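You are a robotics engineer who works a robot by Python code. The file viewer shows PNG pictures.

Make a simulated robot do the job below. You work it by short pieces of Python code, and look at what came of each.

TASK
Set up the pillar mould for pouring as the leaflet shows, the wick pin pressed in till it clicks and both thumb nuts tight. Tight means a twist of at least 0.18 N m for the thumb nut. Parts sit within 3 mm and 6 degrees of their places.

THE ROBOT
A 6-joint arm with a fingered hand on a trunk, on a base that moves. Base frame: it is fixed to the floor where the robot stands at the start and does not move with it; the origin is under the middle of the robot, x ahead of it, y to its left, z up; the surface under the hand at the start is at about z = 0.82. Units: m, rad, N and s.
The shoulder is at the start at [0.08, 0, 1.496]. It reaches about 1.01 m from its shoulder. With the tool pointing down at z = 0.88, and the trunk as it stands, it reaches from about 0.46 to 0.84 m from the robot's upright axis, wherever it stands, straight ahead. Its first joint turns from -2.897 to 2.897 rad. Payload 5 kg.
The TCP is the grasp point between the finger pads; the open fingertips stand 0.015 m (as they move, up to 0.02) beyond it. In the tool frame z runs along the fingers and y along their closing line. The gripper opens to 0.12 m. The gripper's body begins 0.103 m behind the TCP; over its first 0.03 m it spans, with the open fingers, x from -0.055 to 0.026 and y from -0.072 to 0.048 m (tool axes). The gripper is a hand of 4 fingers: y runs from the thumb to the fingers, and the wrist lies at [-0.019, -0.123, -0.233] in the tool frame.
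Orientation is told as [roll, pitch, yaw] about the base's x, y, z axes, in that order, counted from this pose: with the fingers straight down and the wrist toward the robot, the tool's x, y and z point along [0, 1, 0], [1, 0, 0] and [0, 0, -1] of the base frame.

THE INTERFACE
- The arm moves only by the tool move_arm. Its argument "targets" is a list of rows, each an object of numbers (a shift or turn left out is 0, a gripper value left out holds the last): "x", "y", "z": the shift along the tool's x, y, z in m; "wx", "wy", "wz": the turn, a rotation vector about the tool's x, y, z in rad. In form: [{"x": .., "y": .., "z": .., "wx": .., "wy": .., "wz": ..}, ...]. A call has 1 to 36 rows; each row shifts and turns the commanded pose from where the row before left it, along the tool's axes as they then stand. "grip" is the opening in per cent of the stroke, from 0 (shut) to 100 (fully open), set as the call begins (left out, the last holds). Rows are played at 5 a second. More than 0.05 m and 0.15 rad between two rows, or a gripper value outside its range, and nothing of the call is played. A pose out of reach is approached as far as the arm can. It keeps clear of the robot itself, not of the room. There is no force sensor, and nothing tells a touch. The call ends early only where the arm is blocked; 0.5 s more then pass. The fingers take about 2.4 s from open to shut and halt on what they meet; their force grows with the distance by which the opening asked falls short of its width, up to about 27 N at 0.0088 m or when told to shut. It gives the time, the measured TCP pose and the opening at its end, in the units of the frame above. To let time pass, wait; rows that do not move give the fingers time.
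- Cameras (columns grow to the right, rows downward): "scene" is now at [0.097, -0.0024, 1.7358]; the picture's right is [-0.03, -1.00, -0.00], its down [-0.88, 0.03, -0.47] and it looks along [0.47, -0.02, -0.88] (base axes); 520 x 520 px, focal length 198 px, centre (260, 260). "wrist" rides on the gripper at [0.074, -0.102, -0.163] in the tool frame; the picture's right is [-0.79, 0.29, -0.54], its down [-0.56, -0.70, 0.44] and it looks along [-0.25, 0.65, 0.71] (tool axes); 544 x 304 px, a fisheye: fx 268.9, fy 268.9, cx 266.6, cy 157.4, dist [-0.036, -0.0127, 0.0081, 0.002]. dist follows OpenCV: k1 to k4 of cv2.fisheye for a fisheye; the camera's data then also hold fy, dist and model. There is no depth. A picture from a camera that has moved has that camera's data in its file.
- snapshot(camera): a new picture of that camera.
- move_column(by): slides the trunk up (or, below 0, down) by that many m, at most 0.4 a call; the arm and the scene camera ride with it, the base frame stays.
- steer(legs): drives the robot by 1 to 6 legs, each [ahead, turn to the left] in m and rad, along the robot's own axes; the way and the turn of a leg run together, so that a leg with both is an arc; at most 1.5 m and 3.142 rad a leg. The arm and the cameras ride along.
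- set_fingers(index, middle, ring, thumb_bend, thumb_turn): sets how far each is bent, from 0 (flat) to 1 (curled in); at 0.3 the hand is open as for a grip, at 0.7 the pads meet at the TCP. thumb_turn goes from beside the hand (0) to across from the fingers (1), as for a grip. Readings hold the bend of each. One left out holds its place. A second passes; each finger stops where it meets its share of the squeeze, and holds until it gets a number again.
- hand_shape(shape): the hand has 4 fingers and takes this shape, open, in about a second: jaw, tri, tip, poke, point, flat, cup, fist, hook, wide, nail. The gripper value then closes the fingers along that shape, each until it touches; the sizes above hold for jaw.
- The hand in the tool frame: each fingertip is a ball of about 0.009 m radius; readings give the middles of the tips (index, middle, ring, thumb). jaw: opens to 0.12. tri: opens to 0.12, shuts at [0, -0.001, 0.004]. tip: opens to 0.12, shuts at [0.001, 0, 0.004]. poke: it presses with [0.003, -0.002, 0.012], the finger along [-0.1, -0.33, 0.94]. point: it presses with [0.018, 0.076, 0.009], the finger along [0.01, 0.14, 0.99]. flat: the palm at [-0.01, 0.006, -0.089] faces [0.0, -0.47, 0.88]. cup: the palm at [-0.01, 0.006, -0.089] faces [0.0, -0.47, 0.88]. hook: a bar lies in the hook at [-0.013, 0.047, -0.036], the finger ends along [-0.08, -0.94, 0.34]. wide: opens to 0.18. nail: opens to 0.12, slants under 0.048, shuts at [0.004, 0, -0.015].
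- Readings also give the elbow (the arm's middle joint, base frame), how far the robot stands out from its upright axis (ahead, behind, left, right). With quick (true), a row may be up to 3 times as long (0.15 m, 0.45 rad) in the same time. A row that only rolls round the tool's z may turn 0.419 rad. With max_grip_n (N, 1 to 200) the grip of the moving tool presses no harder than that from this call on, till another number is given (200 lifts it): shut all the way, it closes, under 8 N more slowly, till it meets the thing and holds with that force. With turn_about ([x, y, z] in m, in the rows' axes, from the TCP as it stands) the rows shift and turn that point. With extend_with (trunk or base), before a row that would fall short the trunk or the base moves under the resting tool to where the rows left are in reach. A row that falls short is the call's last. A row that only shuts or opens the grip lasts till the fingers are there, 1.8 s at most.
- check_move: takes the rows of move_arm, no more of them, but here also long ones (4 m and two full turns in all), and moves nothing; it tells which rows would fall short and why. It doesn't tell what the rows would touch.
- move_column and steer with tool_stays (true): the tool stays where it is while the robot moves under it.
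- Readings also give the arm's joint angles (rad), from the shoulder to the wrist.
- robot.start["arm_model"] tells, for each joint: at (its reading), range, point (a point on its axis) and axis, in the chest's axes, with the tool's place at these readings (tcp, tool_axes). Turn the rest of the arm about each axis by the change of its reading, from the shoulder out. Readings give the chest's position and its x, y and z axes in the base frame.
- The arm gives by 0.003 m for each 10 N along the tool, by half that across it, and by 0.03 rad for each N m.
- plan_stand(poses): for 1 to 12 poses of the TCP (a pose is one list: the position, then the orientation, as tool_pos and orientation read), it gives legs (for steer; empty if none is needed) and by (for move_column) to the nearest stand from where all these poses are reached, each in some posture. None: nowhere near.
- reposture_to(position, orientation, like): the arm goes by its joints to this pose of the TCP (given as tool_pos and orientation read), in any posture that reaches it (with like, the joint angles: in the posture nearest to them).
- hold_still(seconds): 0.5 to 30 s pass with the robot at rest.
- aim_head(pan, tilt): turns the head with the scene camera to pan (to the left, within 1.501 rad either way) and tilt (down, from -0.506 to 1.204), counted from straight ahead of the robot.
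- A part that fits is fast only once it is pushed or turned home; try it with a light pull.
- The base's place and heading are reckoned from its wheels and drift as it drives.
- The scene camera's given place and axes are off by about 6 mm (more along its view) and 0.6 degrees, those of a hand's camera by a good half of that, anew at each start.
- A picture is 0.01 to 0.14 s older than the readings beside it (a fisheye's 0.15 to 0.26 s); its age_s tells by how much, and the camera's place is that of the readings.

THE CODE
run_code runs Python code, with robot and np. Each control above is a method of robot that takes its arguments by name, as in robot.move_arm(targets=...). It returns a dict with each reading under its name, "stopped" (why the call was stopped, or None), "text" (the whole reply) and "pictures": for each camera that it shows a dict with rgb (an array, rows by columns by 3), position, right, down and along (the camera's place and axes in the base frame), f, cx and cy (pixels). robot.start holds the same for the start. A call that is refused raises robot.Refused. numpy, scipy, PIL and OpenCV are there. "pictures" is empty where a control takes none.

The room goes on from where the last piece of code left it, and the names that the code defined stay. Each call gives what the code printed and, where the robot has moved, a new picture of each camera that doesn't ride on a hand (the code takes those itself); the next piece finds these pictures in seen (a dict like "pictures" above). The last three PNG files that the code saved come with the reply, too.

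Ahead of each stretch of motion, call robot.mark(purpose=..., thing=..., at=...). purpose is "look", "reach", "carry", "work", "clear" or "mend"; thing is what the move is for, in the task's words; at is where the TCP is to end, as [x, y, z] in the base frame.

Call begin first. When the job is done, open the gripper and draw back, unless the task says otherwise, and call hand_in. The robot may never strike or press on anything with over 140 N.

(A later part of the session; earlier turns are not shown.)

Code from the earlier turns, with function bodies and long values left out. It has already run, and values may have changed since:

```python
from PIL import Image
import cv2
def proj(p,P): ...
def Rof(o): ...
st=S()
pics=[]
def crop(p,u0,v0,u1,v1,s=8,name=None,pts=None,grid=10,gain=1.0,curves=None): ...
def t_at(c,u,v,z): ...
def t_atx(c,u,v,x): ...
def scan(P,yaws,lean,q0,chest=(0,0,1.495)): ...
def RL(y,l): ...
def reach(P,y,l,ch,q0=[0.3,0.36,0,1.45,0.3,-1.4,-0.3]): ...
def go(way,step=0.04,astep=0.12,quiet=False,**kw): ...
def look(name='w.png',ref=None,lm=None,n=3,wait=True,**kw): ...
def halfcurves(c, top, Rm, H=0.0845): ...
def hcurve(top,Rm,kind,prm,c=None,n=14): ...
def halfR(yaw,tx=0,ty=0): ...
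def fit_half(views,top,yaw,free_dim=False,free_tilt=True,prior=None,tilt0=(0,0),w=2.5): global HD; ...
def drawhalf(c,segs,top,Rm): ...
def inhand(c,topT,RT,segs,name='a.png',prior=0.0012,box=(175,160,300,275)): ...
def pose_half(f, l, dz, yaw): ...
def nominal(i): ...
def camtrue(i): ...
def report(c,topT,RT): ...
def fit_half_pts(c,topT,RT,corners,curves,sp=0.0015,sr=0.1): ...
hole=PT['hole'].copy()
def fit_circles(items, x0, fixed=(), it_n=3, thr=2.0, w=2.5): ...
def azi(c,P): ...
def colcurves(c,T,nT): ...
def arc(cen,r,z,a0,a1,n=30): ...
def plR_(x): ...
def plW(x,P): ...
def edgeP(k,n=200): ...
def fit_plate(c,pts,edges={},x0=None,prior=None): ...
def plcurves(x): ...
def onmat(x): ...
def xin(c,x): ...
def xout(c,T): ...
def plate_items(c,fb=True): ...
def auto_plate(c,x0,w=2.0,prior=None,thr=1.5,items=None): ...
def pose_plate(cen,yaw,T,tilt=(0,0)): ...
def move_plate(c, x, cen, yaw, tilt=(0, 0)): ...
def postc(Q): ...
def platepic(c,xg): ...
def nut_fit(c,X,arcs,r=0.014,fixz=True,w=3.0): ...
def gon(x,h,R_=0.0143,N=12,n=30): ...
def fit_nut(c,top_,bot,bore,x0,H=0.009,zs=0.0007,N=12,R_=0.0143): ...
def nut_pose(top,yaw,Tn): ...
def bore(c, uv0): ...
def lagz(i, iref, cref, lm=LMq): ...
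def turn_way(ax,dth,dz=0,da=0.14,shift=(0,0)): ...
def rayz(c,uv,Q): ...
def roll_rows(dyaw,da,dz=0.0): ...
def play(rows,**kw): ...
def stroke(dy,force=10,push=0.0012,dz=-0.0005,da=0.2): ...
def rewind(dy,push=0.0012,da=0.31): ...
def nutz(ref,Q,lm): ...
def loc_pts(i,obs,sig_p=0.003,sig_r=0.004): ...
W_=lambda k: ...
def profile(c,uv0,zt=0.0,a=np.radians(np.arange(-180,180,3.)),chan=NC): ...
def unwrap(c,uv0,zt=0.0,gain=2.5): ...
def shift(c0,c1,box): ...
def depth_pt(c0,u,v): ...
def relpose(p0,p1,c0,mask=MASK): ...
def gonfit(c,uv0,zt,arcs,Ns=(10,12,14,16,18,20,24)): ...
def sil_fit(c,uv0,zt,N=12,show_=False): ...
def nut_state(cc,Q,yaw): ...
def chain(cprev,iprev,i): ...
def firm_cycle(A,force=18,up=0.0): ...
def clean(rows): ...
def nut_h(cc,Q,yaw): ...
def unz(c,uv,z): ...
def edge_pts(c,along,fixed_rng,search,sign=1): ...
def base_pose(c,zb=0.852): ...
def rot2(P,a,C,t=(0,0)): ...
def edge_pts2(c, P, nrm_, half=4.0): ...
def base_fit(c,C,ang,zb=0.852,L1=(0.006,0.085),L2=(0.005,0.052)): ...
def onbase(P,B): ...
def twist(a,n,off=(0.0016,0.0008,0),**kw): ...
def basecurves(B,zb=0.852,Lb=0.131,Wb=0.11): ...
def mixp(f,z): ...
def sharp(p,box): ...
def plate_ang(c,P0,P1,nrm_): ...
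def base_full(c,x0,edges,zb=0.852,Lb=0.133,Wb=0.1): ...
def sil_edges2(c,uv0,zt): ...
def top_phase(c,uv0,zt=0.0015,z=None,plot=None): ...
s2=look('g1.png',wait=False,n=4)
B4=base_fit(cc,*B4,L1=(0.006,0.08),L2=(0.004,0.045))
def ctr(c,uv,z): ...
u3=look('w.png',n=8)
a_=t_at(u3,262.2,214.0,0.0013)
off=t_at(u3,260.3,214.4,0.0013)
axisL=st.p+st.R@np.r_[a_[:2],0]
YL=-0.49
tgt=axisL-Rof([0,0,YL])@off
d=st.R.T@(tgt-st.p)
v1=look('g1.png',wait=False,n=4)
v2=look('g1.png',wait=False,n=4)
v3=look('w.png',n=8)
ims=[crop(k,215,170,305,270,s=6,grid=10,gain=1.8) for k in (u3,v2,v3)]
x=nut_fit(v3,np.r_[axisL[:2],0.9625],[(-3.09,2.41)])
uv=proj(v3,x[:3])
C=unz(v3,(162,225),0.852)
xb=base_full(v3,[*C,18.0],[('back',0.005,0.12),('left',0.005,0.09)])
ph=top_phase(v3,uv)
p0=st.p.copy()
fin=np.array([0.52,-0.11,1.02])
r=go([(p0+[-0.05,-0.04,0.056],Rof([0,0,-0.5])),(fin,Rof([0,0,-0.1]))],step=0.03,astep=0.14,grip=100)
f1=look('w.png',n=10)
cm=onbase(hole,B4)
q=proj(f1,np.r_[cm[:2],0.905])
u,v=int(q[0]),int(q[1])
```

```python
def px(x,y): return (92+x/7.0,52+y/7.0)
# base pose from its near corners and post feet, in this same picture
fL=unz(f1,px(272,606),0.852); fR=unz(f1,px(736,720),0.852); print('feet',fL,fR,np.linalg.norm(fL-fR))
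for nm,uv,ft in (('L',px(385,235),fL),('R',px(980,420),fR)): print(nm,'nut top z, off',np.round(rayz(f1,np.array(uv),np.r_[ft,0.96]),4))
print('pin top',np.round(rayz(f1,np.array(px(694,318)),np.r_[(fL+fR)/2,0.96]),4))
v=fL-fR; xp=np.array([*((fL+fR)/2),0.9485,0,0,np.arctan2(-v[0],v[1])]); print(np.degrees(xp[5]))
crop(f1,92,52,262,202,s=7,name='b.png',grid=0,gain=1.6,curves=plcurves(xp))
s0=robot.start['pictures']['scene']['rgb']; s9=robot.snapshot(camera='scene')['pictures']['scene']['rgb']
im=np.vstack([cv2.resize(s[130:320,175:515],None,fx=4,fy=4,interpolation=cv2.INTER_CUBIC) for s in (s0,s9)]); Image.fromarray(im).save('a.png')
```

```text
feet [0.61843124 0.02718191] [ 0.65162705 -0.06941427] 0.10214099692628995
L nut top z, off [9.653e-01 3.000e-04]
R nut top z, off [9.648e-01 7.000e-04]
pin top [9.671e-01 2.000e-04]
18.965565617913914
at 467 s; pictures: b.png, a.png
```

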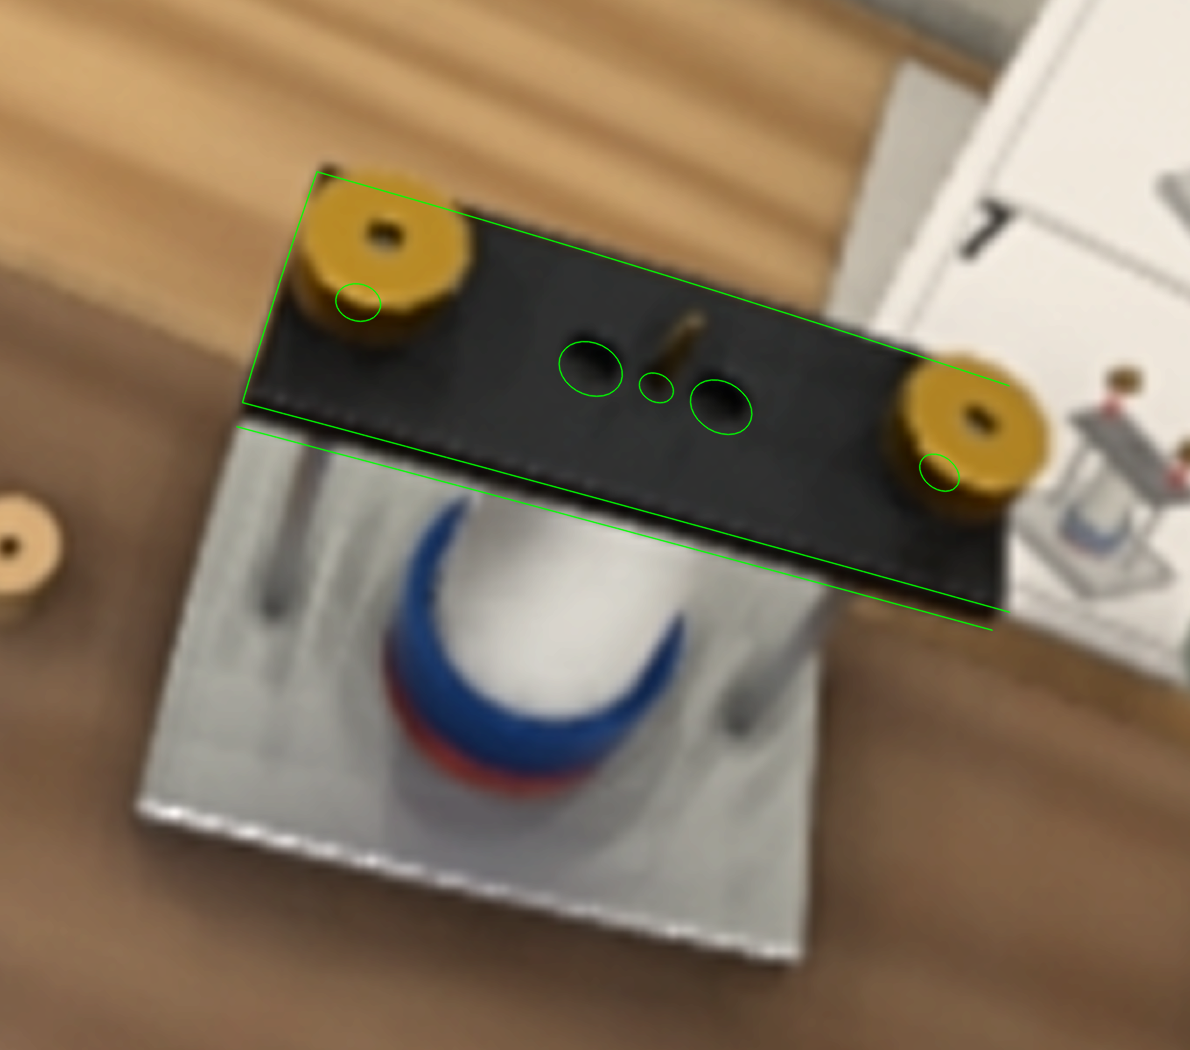

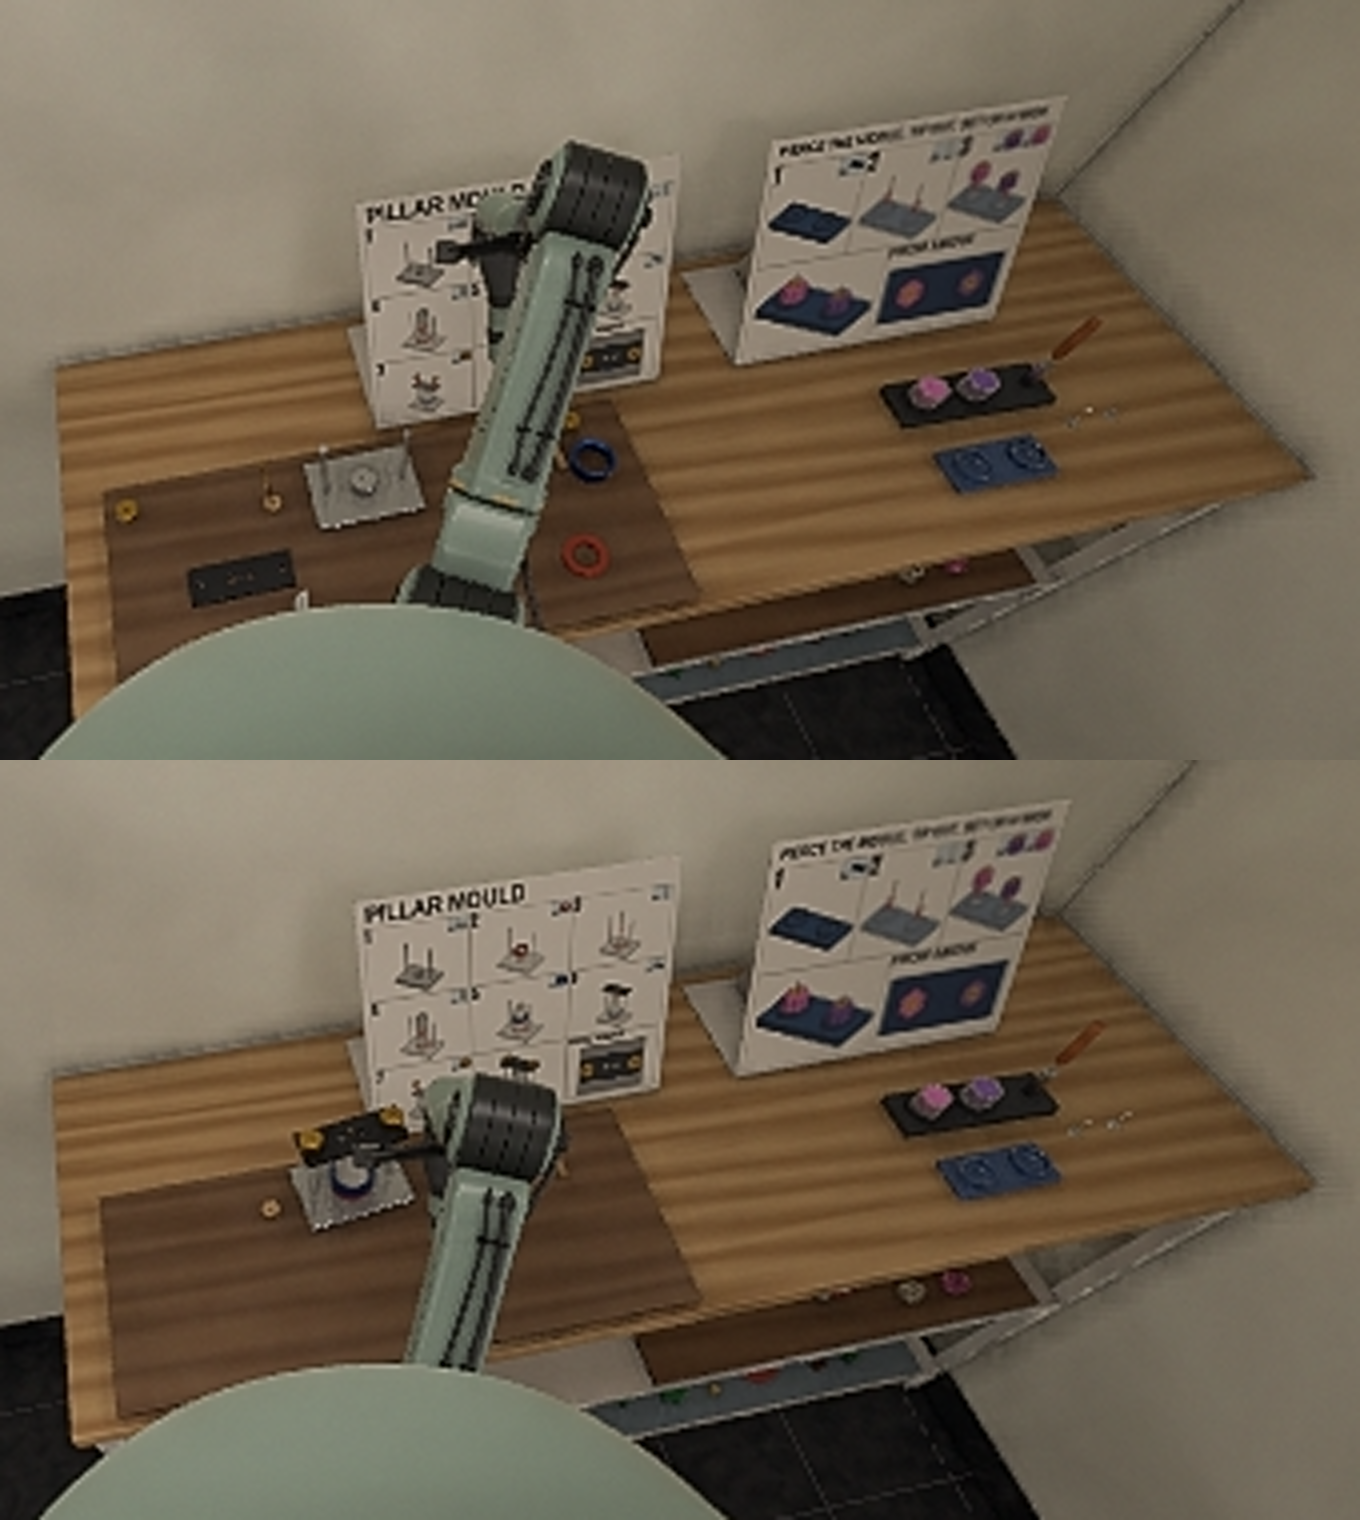

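Request:
hand_in()

```text
Handed in.
```

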